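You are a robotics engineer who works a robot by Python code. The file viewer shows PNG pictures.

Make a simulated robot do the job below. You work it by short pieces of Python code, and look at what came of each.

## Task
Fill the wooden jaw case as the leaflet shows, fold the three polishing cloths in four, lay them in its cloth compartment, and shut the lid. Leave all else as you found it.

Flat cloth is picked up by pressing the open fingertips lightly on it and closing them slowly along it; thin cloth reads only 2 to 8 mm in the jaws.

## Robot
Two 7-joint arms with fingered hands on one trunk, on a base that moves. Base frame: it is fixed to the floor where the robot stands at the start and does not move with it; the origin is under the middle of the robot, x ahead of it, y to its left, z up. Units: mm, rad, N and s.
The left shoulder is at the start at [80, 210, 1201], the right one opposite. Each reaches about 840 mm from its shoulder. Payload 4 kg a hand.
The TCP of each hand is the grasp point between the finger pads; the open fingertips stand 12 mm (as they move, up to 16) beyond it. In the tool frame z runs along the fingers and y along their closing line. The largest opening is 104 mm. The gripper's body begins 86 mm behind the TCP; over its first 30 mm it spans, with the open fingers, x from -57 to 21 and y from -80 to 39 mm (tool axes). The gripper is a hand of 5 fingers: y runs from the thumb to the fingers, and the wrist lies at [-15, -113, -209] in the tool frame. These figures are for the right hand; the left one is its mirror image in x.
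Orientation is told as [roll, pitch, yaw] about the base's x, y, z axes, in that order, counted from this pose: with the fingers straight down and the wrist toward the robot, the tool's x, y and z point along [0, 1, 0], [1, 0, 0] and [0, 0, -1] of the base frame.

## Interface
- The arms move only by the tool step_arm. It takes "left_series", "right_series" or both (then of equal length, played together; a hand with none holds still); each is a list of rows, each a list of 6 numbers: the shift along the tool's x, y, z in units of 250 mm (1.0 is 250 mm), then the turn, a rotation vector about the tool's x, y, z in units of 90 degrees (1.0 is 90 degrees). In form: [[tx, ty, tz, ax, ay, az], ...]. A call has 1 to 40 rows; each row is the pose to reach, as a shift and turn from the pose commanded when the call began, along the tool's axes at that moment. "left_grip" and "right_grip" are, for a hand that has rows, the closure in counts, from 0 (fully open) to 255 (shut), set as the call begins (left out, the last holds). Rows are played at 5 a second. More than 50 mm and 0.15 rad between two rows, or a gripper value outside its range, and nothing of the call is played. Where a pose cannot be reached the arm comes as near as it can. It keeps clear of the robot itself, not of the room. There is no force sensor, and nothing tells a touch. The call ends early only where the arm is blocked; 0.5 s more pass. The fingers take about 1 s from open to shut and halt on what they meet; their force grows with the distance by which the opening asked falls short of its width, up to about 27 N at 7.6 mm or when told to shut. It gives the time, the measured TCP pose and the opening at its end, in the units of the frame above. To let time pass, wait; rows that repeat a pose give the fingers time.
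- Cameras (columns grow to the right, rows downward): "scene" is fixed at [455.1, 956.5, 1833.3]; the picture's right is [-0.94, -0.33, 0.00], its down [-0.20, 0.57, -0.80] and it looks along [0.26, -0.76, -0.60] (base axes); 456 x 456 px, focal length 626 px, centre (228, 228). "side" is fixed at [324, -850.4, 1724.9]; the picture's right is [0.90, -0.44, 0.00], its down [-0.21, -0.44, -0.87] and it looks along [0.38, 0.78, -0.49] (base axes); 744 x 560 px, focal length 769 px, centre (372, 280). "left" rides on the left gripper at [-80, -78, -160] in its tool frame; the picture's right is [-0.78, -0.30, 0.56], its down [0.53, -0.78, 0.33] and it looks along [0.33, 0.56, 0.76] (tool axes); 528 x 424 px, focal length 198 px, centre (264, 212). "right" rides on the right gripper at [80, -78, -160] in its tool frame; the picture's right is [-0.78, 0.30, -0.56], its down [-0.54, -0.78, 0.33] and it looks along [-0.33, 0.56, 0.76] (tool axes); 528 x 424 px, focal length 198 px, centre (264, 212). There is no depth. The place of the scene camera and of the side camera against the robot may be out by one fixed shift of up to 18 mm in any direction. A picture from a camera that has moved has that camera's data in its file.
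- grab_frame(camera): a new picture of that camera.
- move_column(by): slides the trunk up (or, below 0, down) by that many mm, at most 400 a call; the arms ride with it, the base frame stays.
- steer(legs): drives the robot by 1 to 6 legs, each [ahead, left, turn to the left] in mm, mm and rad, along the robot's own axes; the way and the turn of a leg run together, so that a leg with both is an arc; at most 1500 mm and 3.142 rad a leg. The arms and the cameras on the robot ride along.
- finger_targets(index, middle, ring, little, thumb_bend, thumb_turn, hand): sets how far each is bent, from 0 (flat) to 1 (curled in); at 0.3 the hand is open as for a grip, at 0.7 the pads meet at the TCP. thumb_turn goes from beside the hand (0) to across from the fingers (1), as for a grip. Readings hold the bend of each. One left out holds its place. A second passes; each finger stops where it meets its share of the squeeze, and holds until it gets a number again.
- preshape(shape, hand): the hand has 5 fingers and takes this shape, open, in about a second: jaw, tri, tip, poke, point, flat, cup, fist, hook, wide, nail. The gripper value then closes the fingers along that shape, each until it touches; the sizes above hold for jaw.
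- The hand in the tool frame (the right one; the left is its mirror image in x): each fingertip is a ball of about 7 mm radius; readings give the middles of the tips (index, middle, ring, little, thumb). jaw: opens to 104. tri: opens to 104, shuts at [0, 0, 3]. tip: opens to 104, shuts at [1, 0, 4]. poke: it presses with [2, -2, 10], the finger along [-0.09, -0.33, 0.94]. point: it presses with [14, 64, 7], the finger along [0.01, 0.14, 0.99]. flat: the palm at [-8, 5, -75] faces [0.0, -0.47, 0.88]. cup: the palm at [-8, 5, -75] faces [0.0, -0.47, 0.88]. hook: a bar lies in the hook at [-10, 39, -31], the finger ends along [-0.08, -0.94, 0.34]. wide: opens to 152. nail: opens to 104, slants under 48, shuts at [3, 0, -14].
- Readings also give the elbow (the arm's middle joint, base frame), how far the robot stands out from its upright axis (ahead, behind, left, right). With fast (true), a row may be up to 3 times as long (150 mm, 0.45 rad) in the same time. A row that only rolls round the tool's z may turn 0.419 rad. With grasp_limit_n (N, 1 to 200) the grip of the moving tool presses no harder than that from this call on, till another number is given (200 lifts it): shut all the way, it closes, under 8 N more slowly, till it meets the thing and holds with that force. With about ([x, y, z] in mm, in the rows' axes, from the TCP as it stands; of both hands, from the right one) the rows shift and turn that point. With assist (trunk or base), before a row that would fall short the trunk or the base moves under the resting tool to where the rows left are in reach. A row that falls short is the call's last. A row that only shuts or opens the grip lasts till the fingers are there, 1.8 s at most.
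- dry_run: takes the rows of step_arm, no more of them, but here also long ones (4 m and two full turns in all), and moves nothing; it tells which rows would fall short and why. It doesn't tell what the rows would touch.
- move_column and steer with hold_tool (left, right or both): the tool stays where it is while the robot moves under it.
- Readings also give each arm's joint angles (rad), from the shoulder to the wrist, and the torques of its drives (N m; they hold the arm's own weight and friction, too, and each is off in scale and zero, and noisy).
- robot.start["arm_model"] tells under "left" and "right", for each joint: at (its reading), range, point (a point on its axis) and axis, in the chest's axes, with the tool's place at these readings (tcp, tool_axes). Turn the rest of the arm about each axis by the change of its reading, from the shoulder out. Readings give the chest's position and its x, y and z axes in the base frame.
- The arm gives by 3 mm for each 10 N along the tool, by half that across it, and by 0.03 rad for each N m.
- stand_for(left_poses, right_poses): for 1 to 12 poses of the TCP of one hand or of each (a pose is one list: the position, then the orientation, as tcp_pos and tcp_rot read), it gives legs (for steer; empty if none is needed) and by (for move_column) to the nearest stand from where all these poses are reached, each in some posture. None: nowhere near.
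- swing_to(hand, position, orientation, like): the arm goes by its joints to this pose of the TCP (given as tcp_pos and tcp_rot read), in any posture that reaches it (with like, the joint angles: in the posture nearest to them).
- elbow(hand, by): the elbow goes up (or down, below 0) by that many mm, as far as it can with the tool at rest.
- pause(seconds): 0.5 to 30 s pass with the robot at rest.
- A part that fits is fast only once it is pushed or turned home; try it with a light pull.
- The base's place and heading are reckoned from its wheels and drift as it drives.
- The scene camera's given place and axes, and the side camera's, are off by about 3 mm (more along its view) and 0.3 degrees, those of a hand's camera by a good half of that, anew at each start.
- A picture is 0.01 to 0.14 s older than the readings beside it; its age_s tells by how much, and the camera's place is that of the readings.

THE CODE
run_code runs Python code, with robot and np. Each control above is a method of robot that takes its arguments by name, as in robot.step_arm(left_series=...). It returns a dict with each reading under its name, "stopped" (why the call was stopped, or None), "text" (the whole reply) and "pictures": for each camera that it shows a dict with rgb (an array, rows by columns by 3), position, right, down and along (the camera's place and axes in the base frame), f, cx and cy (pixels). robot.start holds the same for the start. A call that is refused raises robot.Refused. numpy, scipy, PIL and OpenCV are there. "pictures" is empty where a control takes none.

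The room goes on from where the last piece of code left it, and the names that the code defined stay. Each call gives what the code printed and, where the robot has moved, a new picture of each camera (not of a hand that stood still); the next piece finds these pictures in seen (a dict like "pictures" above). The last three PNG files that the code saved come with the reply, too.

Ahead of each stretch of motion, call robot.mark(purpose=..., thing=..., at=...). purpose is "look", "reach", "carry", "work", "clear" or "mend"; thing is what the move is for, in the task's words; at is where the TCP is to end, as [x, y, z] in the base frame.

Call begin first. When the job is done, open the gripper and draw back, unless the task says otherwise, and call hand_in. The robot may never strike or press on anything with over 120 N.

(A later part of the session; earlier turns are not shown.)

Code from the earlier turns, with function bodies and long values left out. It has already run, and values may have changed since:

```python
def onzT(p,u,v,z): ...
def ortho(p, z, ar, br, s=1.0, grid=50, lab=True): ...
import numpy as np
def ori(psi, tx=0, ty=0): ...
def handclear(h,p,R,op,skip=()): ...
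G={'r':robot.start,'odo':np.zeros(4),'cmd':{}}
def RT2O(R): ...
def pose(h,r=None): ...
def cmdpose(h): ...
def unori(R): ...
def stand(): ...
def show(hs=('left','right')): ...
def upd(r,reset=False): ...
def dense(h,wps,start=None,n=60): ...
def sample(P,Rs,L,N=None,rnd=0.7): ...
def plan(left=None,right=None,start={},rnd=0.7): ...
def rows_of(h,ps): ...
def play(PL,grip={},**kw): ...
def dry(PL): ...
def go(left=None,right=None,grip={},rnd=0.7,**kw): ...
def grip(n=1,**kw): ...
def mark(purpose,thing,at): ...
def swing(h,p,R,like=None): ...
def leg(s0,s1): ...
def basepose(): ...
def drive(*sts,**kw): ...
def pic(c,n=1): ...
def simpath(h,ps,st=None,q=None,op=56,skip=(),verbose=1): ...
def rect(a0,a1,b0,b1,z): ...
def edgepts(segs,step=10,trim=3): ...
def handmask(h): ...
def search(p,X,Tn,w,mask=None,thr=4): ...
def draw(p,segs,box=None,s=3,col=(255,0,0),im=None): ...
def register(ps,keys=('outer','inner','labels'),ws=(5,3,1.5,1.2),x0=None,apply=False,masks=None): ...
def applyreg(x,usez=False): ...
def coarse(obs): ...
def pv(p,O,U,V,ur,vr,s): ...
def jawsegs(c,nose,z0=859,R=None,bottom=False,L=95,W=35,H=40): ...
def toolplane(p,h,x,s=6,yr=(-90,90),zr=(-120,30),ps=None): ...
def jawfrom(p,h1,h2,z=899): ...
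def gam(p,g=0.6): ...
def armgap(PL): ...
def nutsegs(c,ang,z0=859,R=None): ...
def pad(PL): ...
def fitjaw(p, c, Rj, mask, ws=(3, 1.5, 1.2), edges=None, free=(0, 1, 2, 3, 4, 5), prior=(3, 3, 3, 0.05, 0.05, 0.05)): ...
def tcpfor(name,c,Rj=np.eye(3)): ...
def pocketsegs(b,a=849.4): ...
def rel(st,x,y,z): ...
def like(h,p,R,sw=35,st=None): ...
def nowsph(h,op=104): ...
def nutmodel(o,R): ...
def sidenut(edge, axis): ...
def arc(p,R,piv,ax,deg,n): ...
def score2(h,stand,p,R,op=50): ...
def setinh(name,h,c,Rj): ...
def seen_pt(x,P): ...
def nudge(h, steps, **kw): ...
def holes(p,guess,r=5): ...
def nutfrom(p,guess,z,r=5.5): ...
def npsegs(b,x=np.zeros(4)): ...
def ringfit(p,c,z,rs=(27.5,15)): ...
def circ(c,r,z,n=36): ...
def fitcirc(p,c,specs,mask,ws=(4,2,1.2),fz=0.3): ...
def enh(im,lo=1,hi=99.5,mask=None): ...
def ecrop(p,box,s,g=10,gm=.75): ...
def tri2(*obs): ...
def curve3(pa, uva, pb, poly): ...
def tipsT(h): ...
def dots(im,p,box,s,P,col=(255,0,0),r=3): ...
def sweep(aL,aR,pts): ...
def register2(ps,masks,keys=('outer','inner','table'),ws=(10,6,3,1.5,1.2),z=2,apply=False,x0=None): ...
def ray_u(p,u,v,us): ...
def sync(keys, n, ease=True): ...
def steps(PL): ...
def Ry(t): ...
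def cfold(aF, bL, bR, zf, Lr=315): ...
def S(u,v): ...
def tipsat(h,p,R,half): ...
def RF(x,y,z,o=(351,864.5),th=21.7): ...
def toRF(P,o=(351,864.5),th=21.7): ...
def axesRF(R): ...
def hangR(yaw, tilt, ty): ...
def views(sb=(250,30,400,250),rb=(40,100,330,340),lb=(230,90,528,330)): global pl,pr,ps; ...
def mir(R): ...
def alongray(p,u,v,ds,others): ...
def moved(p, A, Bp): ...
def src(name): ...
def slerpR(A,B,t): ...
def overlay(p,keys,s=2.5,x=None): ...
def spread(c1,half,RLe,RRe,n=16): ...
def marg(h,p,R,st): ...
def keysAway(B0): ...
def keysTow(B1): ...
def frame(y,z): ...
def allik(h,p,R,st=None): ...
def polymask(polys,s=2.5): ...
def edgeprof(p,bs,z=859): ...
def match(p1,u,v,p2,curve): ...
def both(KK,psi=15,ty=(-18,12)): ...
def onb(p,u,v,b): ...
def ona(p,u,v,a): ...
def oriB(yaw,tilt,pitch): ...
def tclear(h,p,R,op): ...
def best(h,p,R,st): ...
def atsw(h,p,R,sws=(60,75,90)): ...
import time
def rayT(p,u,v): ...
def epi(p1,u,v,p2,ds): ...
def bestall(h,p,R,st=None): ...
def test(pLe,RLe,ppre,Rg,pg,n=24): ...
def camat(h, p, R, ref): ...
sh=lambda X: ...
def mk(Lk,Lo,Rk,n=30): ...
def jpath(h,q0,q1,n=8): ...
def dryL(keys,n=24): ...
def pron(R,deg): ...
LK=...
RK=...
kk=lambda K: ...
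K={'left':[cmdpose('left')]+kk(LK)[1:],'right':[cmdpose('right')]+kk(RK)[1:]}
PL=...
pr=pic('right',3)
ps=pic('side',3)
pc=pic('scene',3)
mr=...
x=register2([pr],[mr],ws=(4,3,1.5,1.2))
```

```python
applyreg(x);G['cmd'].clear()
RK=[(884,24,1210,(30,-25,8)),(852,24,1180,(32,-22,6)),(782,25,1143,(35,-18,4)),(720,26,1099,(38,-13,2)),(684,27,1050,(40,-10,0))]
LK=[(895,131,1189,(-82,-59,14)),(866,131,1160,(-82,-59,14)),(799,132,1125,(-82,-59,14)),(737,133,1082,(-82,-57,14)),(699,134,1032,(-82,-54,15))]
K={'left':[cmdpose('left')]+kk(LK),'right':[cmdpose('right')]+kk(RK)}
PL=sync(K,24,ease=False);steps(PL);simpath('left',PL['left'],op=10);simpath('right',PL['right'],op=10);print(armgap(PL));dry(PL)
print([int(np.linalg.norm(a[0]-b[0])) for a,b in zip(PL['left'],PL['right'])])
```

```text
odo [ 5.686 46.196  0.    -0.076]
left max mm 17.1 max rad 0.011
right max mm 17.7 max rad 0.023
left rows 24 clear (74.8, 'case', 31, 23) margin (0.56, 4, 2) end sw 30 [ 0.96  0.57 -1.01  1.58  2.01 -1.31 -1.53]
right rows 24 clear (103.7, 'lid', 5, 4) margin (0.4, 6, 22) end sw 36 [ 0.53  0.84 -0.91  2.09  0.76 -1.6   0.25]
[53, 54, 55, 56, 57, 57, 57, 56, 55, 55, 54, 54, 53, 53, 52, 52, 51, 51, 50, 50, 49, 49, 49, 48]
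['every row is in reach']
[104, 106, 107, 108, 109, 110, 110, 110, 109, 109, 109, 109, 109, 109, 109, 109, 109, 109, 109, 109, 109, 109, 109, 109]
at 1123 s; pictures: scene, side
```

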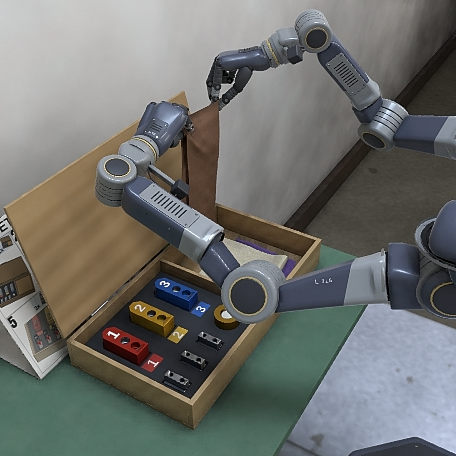

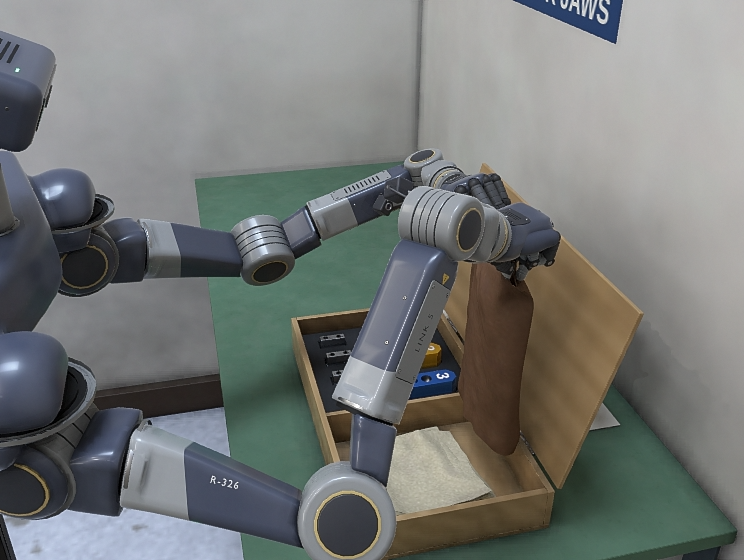

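```python
mark('carry','brown cloth',(684,27,1050))
play(PL);show()
time.sleep(2)
pr=pic('right',3);ps=pic('side',3);pc=pic('scene',3);pl=pic('left',3)
ecrop(pr,(60,80,330,340),3.8,10,.6).save('b.png');ecrop(ps,(320,280,560,540),3.8,10,.6).save('c.png');ecrop(pc,(160,150,340,330),5,10,.6).save('a.png')
```

```text
left joints allow a turn about the tool's z of: [2.094, -3.665] | right joints allow a turn about the tool's z of: [0.873, -3.491]
t 1127.9 stopped None stand [ 238.3   68.8    0.2 1220.7]
left [ 699.   132.3 1033.6] [-82.  -54.5  14.7] open 0.0 tri q [0.785, 0.485, -0.749, 1.56, 1.888, -1.421, -1.491] elb [396. 378. 945.]
right [ 685.7   27.3 1048.8] [ 39.9 -10.4  -0.2] open 0.1 tri q [0.543, 0.855, -0.935, 2.082, 0.766, -1.573, 0.258] elb [ 496. -269. 1016.]
at 1135 s; pictures: scene, right, left, side, b.png, c.png, a.png
```

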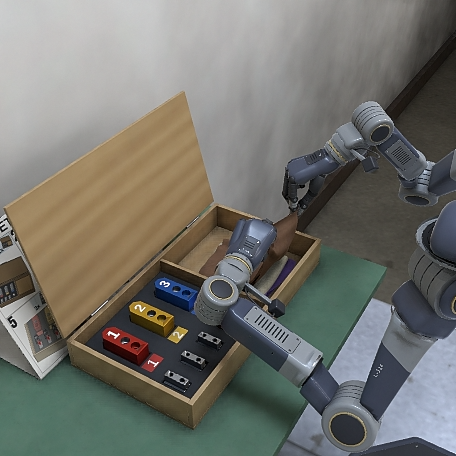

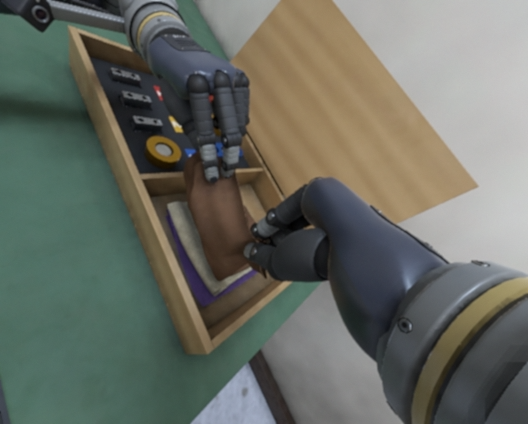

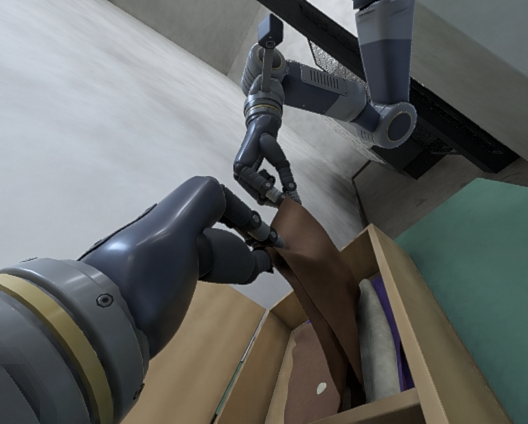

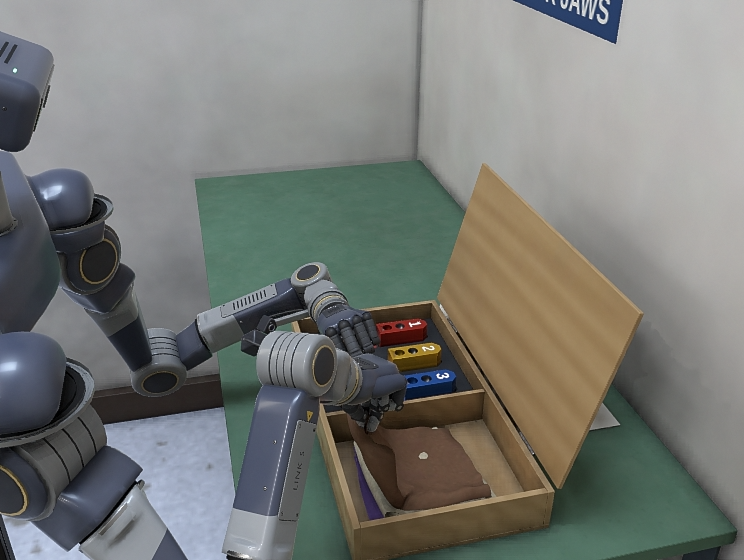

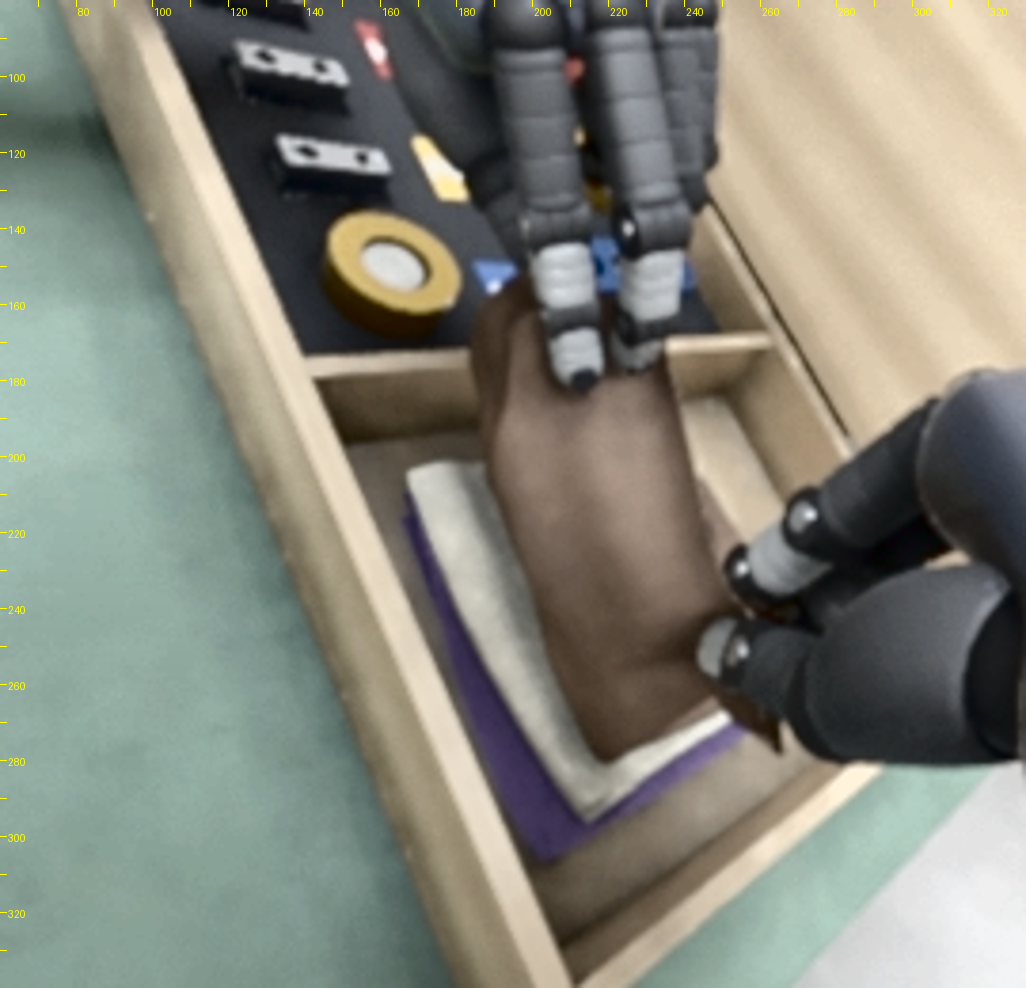

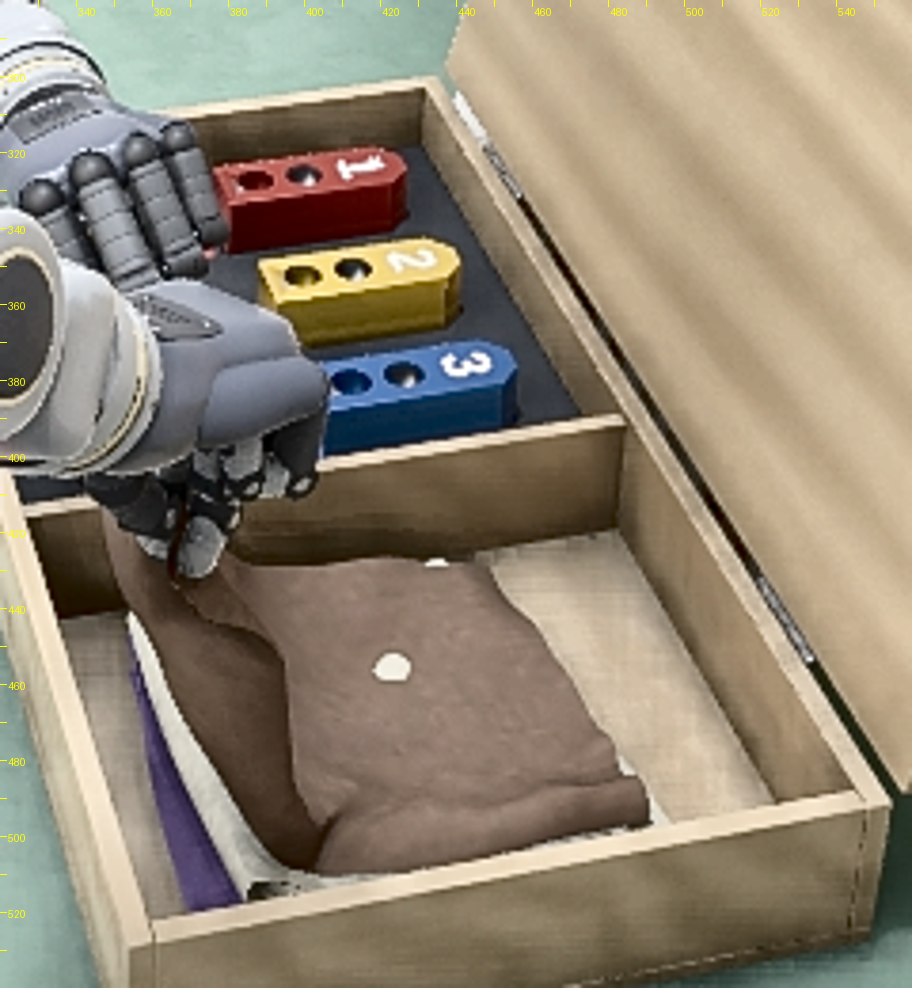

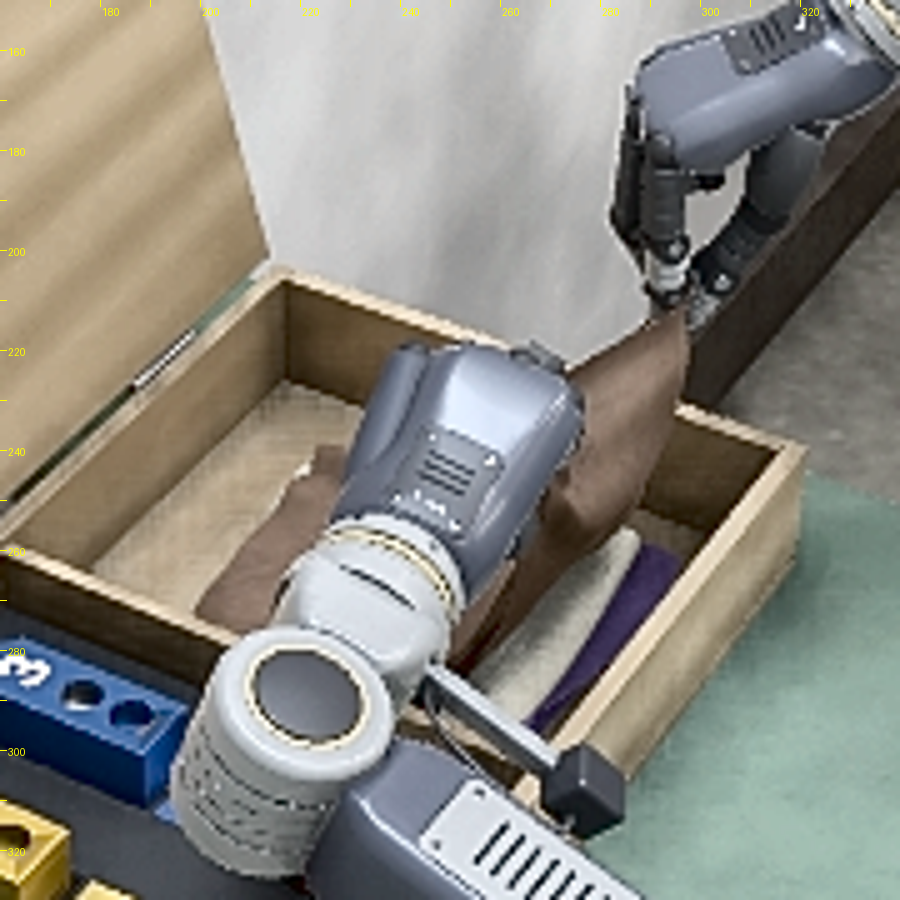

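```python
tri2((ps,448,428),(pc,199,273));tri2((ps,490,497),(pc,223,239));tri2((ps,404,509),(pr,219,280))
for uv in[(448,428),(462,446),(475,470),(488,486),(490,497),(404,509),(390,429)]:print(uv,onzT(ps,*uv,886))
print(onzT(pc,199,273,884),onzT(pc,223,239,890))
ortho(gam(ps,.8),886,(640,940),(-60,220),3,25).save('a.png');ecrop(pl,(260,280,420,424),6,10,.5).save('b.png')
```

```text
[851.5 159.2 889.8] miss [0.1, 0.1]
[872.2  12.6 877.3] miss [5.0, 5.0]
[733.5  17.9 874.5] miss [3.5, 3.5]
(448, 428) [853.3 163.5 886. ]
(462, 446) [860.7 116.6 886. ]
(475, 470) [861.6  60.4 886. ]
(488, 486) [868.3  23.7 886. ]
(490, 497) [862.9   2.  886. ]
(404, 509) [733.5   9.6 886. ]
(390, 429) [760.  183.8 886. ]
[855.1 153.7 884. ] [869.7  24.4 890. ]
at 1135 s; pictures: a.png, b.png
```

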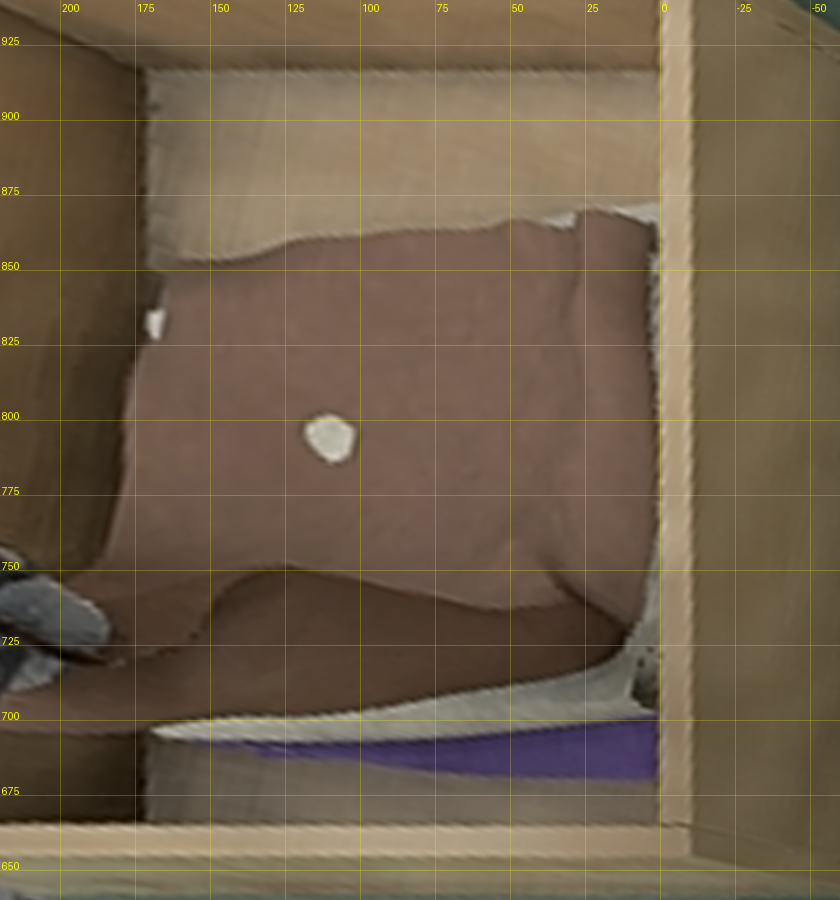

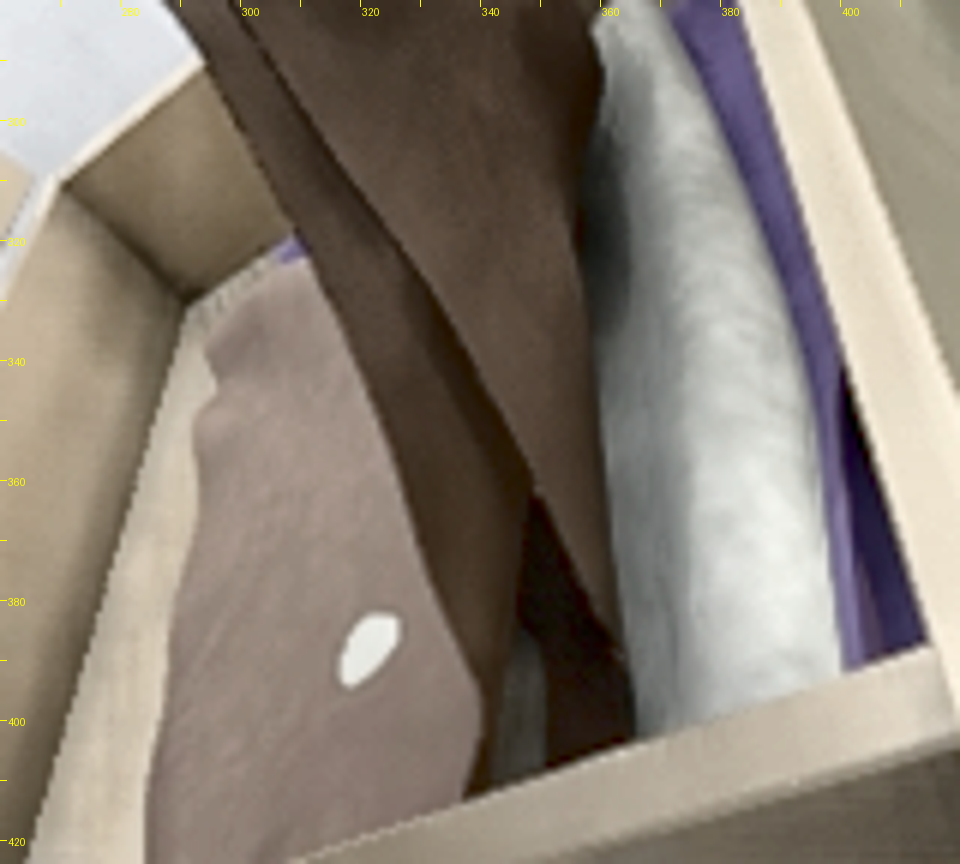

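```python
LF=[(718,135,1016,(-82,-47,17)),(762,137,989,(-80,-34,20)),(803,139,951,(-78,-22,22)),(824,140,914,(-76,-14,22))]
RF_=[(714,28,1026,(39,-9,0)),(768,30,992,(36,-8,0)),(815,32,950,(33,-6,0)),(837,33,911,(30,-5,0))]
K={'left':[cmdpose('left')]+kk(LF),'right':[cmdpose('right')]+kk(RF_)}
PL=sync(K,16);steps(PL);simpath('left',PL['left'],op=10);simpath('right',PL['right'],op=10);print(armgap(PL));dry(PL)
print([int(np.linalg.norm(a[0]-b[0])) for a,b in zip(PL['left'],PL['right'])]);print(handclear('left',*PL['left'][-1],26),handclear('right',*PL['right'][-1],26))
```

```text
left max mm 18.4 max rad 0.077
right max mm 21.5 max rad 0.02
left rows 16 clear (22.0, 'case', 7, 15) margin (0.59, 6, 0) end sw 24 [ 0.44  0.66 -0.68  1.37  1.07 -1.18 -1.28]
right rows 16 clear (31.0, 'case', 6, 15) margin (0.42, 6, 0) end sw 36 [ 0.32  0.8  -0.91  1.38  0.56 -1.15  0.11]
[48, 47, 46, 46, 46, 45, 44, 44, 44, 44, 43, 42, 41, 40, 39, 39]
['every row is in reach']
[109, 108, 108, 107, 107, 107, 107, 107, 107, 107, 107, 107, 107, 107, 107, 107]
(15.7, 'case', 7) (30.3, 'case', 6)
at 1140 s; pictures: scene, side
```

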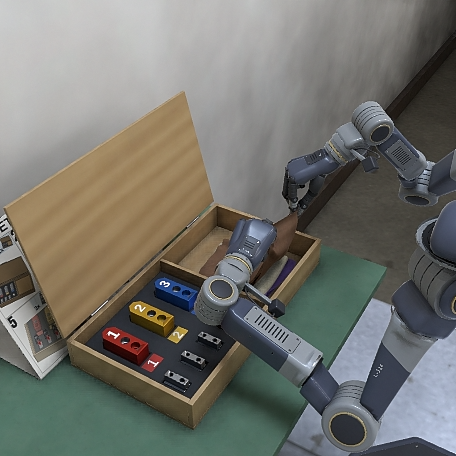

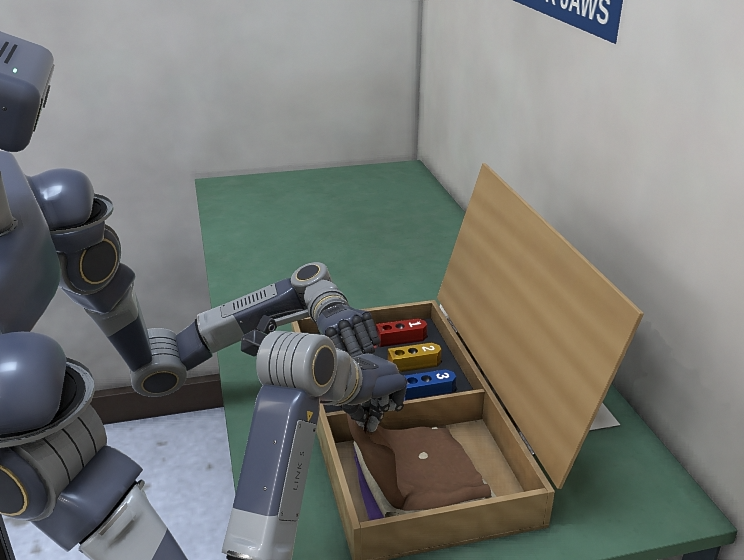

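```python
mark('work','brown cloth',(837,33,911))
play(PL);show()
time.sleep(1)
pr=pic('right',3);ps=pic('side',3);pc=pic('scene',3);pl=pic('left',3)
ortho(gam(pr,.7),892,(640,940),(-60,220),3,25).save('b.png');ortho(gam(pl,.7),892,(640,940),(-60,220),3,25).save('a.png');ecrop(ps,(330,330,560,540),4,10,.6).save('c.png')
```

```text
left joints allow a turn about the tool's z of: [2.443, -4.363] | right joints allow a turn about the tool's z of: [2.269, -1.571]
t 1144.2 stopped None stand [ 239.3   69.6    0.2 1221.4]
left [822.9 138.7 915.3] [-76.1 -14.5  21.6] open 0.0 tri q [0.585, 0.757, -0.958, 1.374, 1.225, -1.063, -1.215] elb [470. 405. 998.]
right [838.1  33.9 911.9] [30.4 -5.5  0.2] open 0.1 tri q [0.36, 0.843, -0.99, 1.384, 0.604, -1.119, 0.152] elb [ 514. -231. 1011.]
at 1150 s; pictures: scene, right, left, side, b.png, a.png, c.png
```

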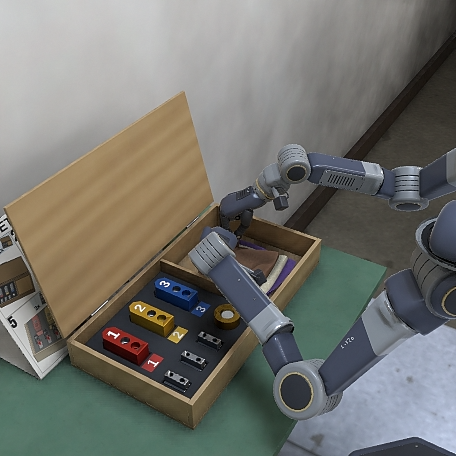

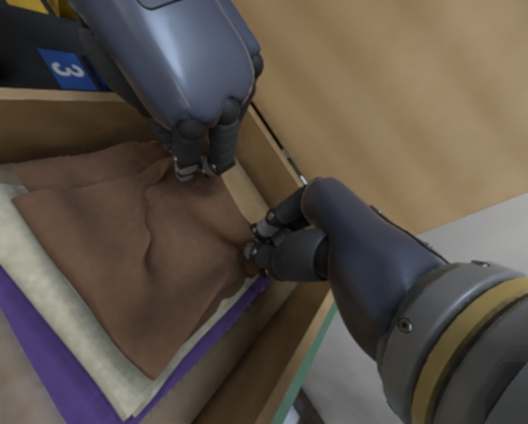

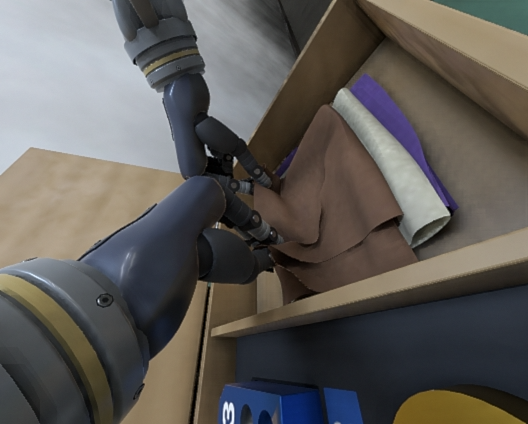

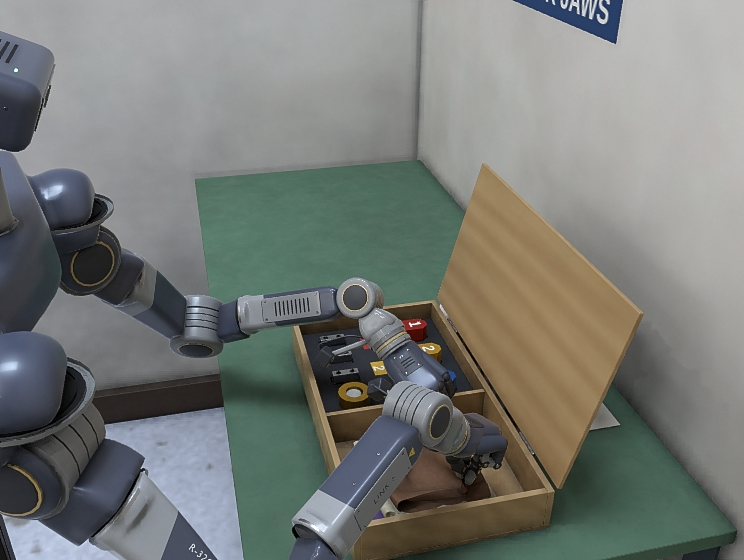

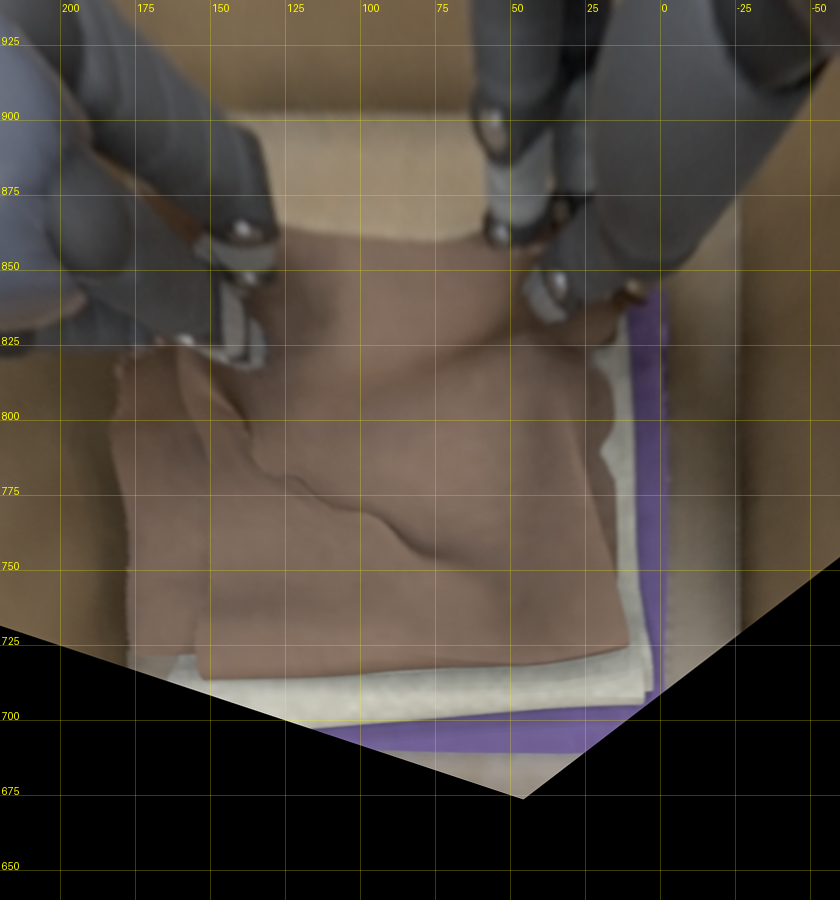

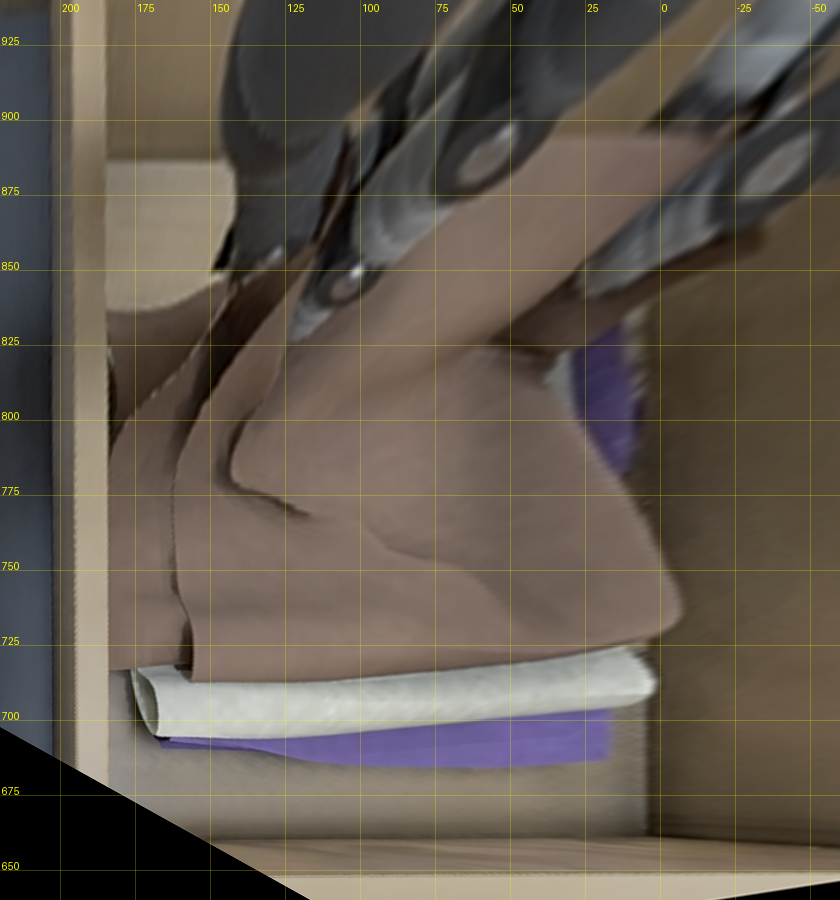

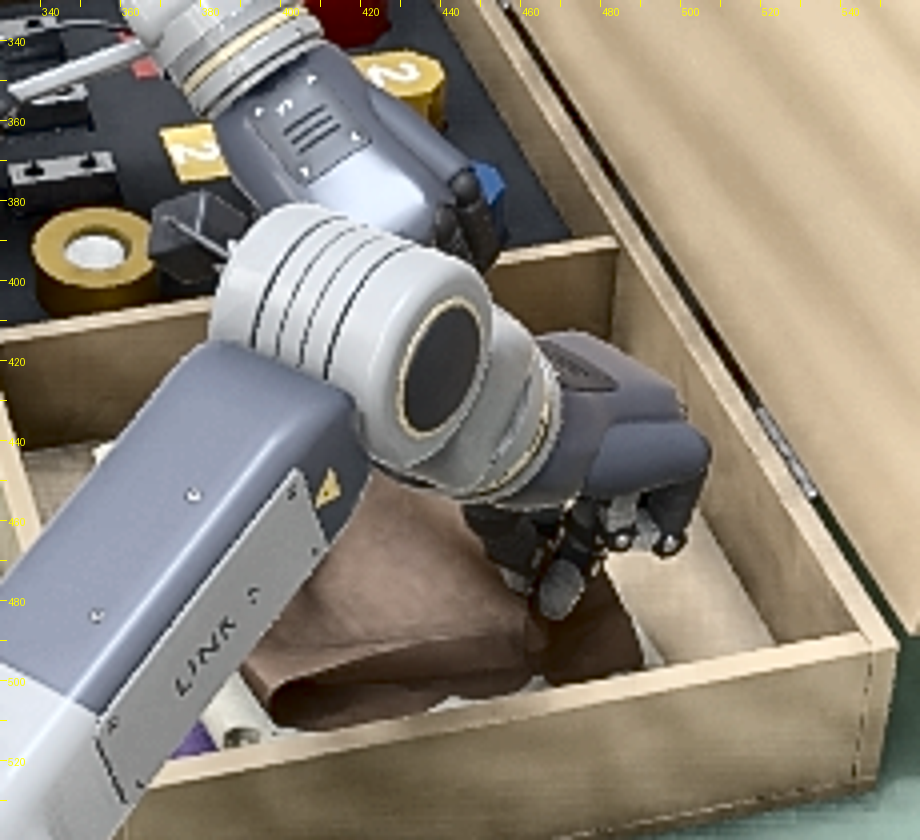

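```python
pL,RL=cmdpose('left');pR,RR=cmdpose('right')
P2=sync({'left':[(pL,RL),(pL+[-3,0,40],RL),(pL+[-25,22,135],ori(-62,-16,14))],'right':[(pR,RR),(pR+[0,0,40],RR),(pR+[-25,-18,135],ori(24,-8,2))]},10)
PL={'left':[(pL,RL)]*3+P2['left'],'right':[(pR,RR)]*3+P2['right']};steps(PL);print(armgap(PL))
mark('clear','brown cloth',PL['right'][-1][0])
play(PL,{'left':192,'right':192});show()
time.sleep(2)
pr=pic('right',3);ps=pic('side',3);pc=pic('scene',3);pl=pic('left',3)
ortho(gam(pr,.7),892,(640,940),(-60,220),3,25).save('b.png');ortho(gam(pl,.7),892,(640,940),(-60,220),3,25).save('a.png');ecrop(pc,(160,190,330,320),6,10,.6).save('c.png')
```

```text
left max mm 22.8 max rad 0.068
right max mm 22.8 max rad 0.03
[39, 39, 39, 38, 37, 37, 38, 40, 45, 52, 60, 69, 76]
left joints allow a turn about the tool's z of: [2.618, -4.363] | right joints allow a turn about the tool's z of: [2.618, -2.269]
t 1155.2 stopped None stand [ 239.7   69.1    0.2 1219. ]
left [ 800.7  162.6 1048.3] [-61.7 -15.8  13.7] open 26.6 tri q [0.625, 0.958, -0.852, 1.632, 1.159, -1.285, -0.613] elb [ 500.  430. 1038.]
right [ 814.2   11.6 1046.2] [24.1 -8.2  2. ] open 26.2 tri q [0.389, 1.021, -0.857, 1.639, 0.667, -1.454, 0.347] elb [ 542. -248. 1053.]
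at 1155 s; pictures: scene, right, left, side, b.png, a.png, c.png
```

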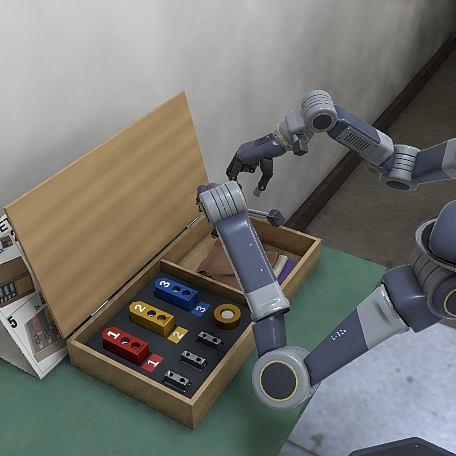

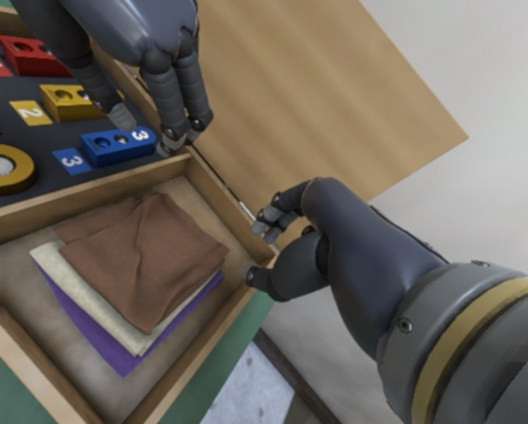

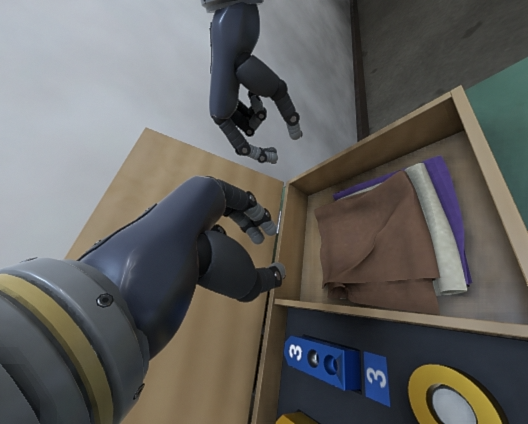

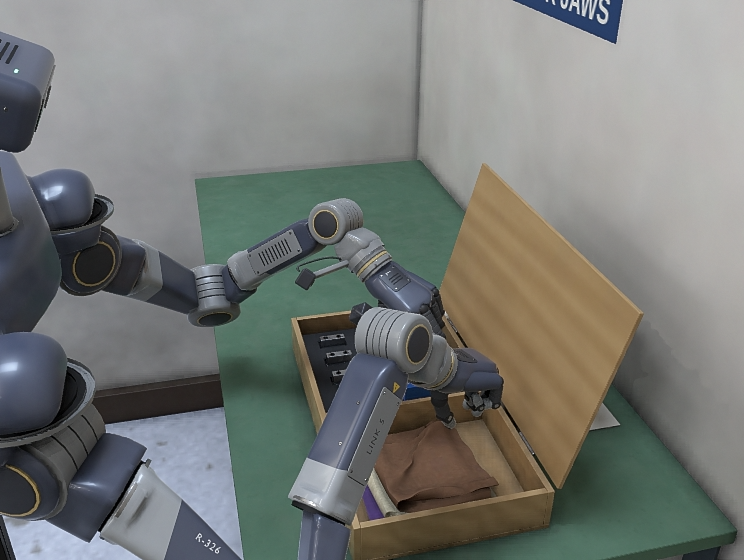

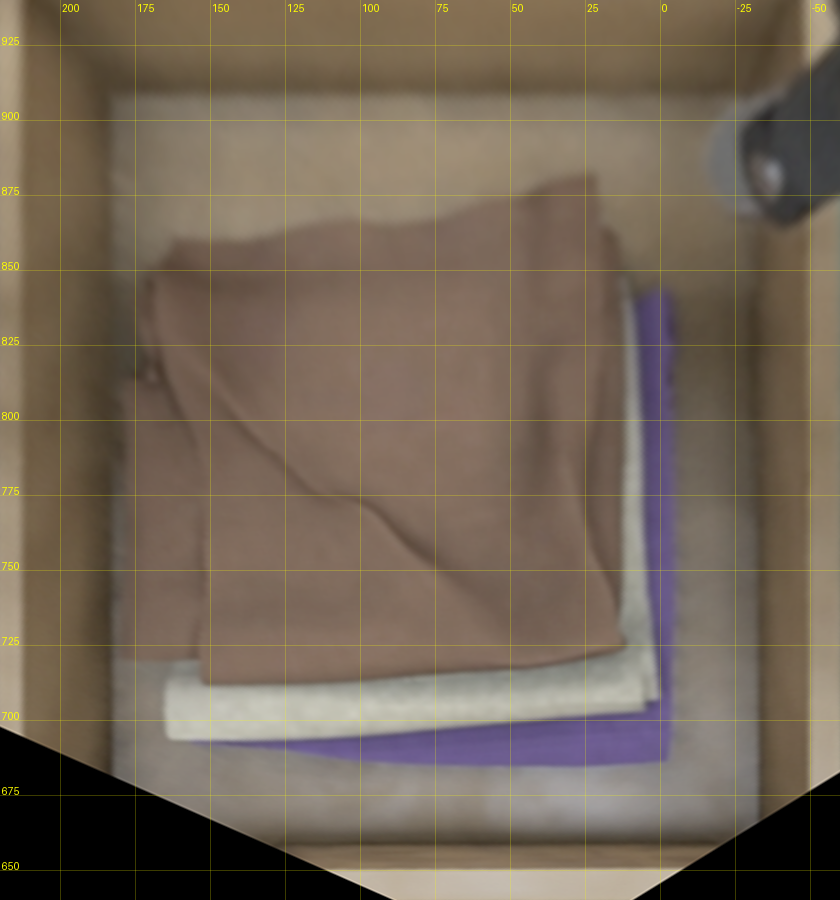

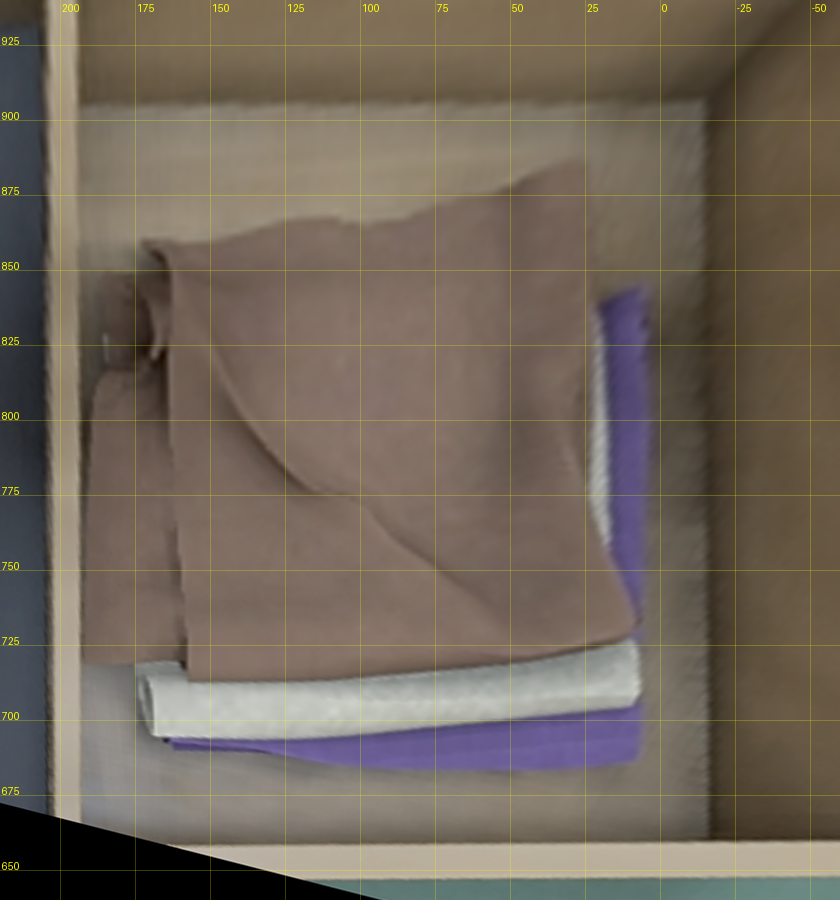

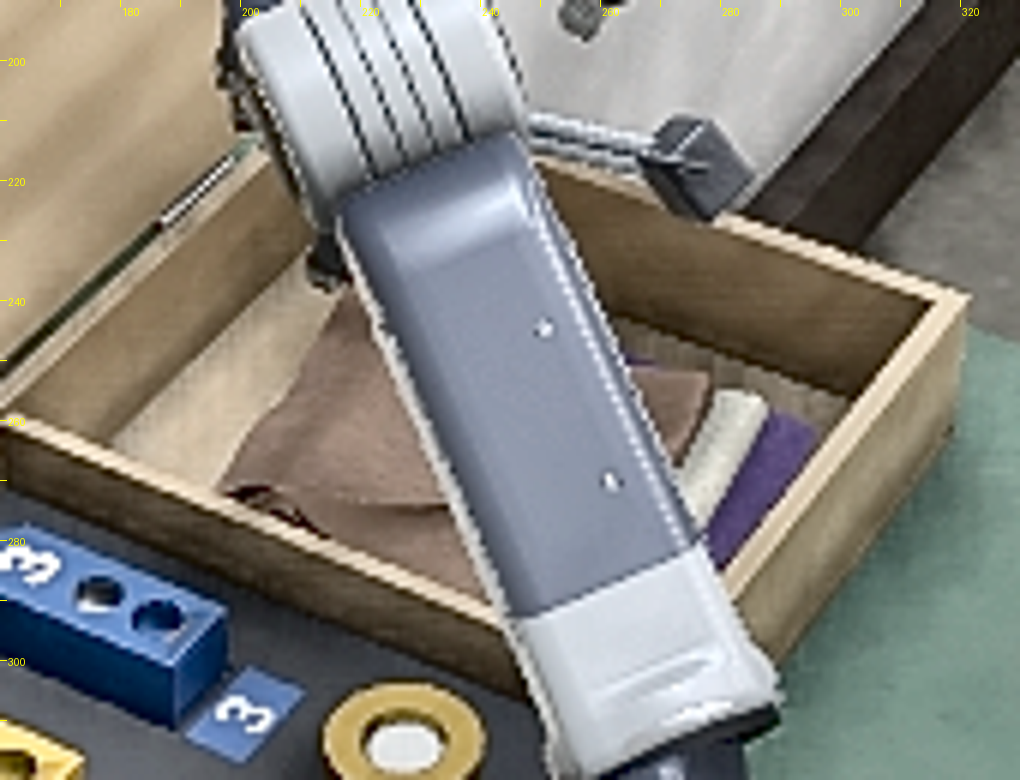

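```python
ecrop(pl,(300,140,490,330),5.5,10,.55).save('a.png');ecrop(pr,(20,170,250,390),4.5,10,.55).save('b.png');ecrop(ps,(350,400,530,530),6,10,.6).save('c.png')
tri2((pl,404,171),(pr,149,333));tri2((pl,316,209),(pr,228,251));tri2((pl,440,278),(pr,61,250));tri2((pl,324,286),(pr,163,193));tri2((pl,374,247),(pr,137,246))
```

```text
[725.7  14.1 896.6] miss [0.7, 0.7]
[881.1  23.5 891. ] miss [1.8, 1.8]
[715.  155.  881.5] miss [0.3, 0.3]
[857.4 168.  889.3] miss [1.1, 1.1]
[778.3 113.3 885.7] miss [1.3, 1.3]
at 1155 s; pictures: a.png, b.png, c.png
```

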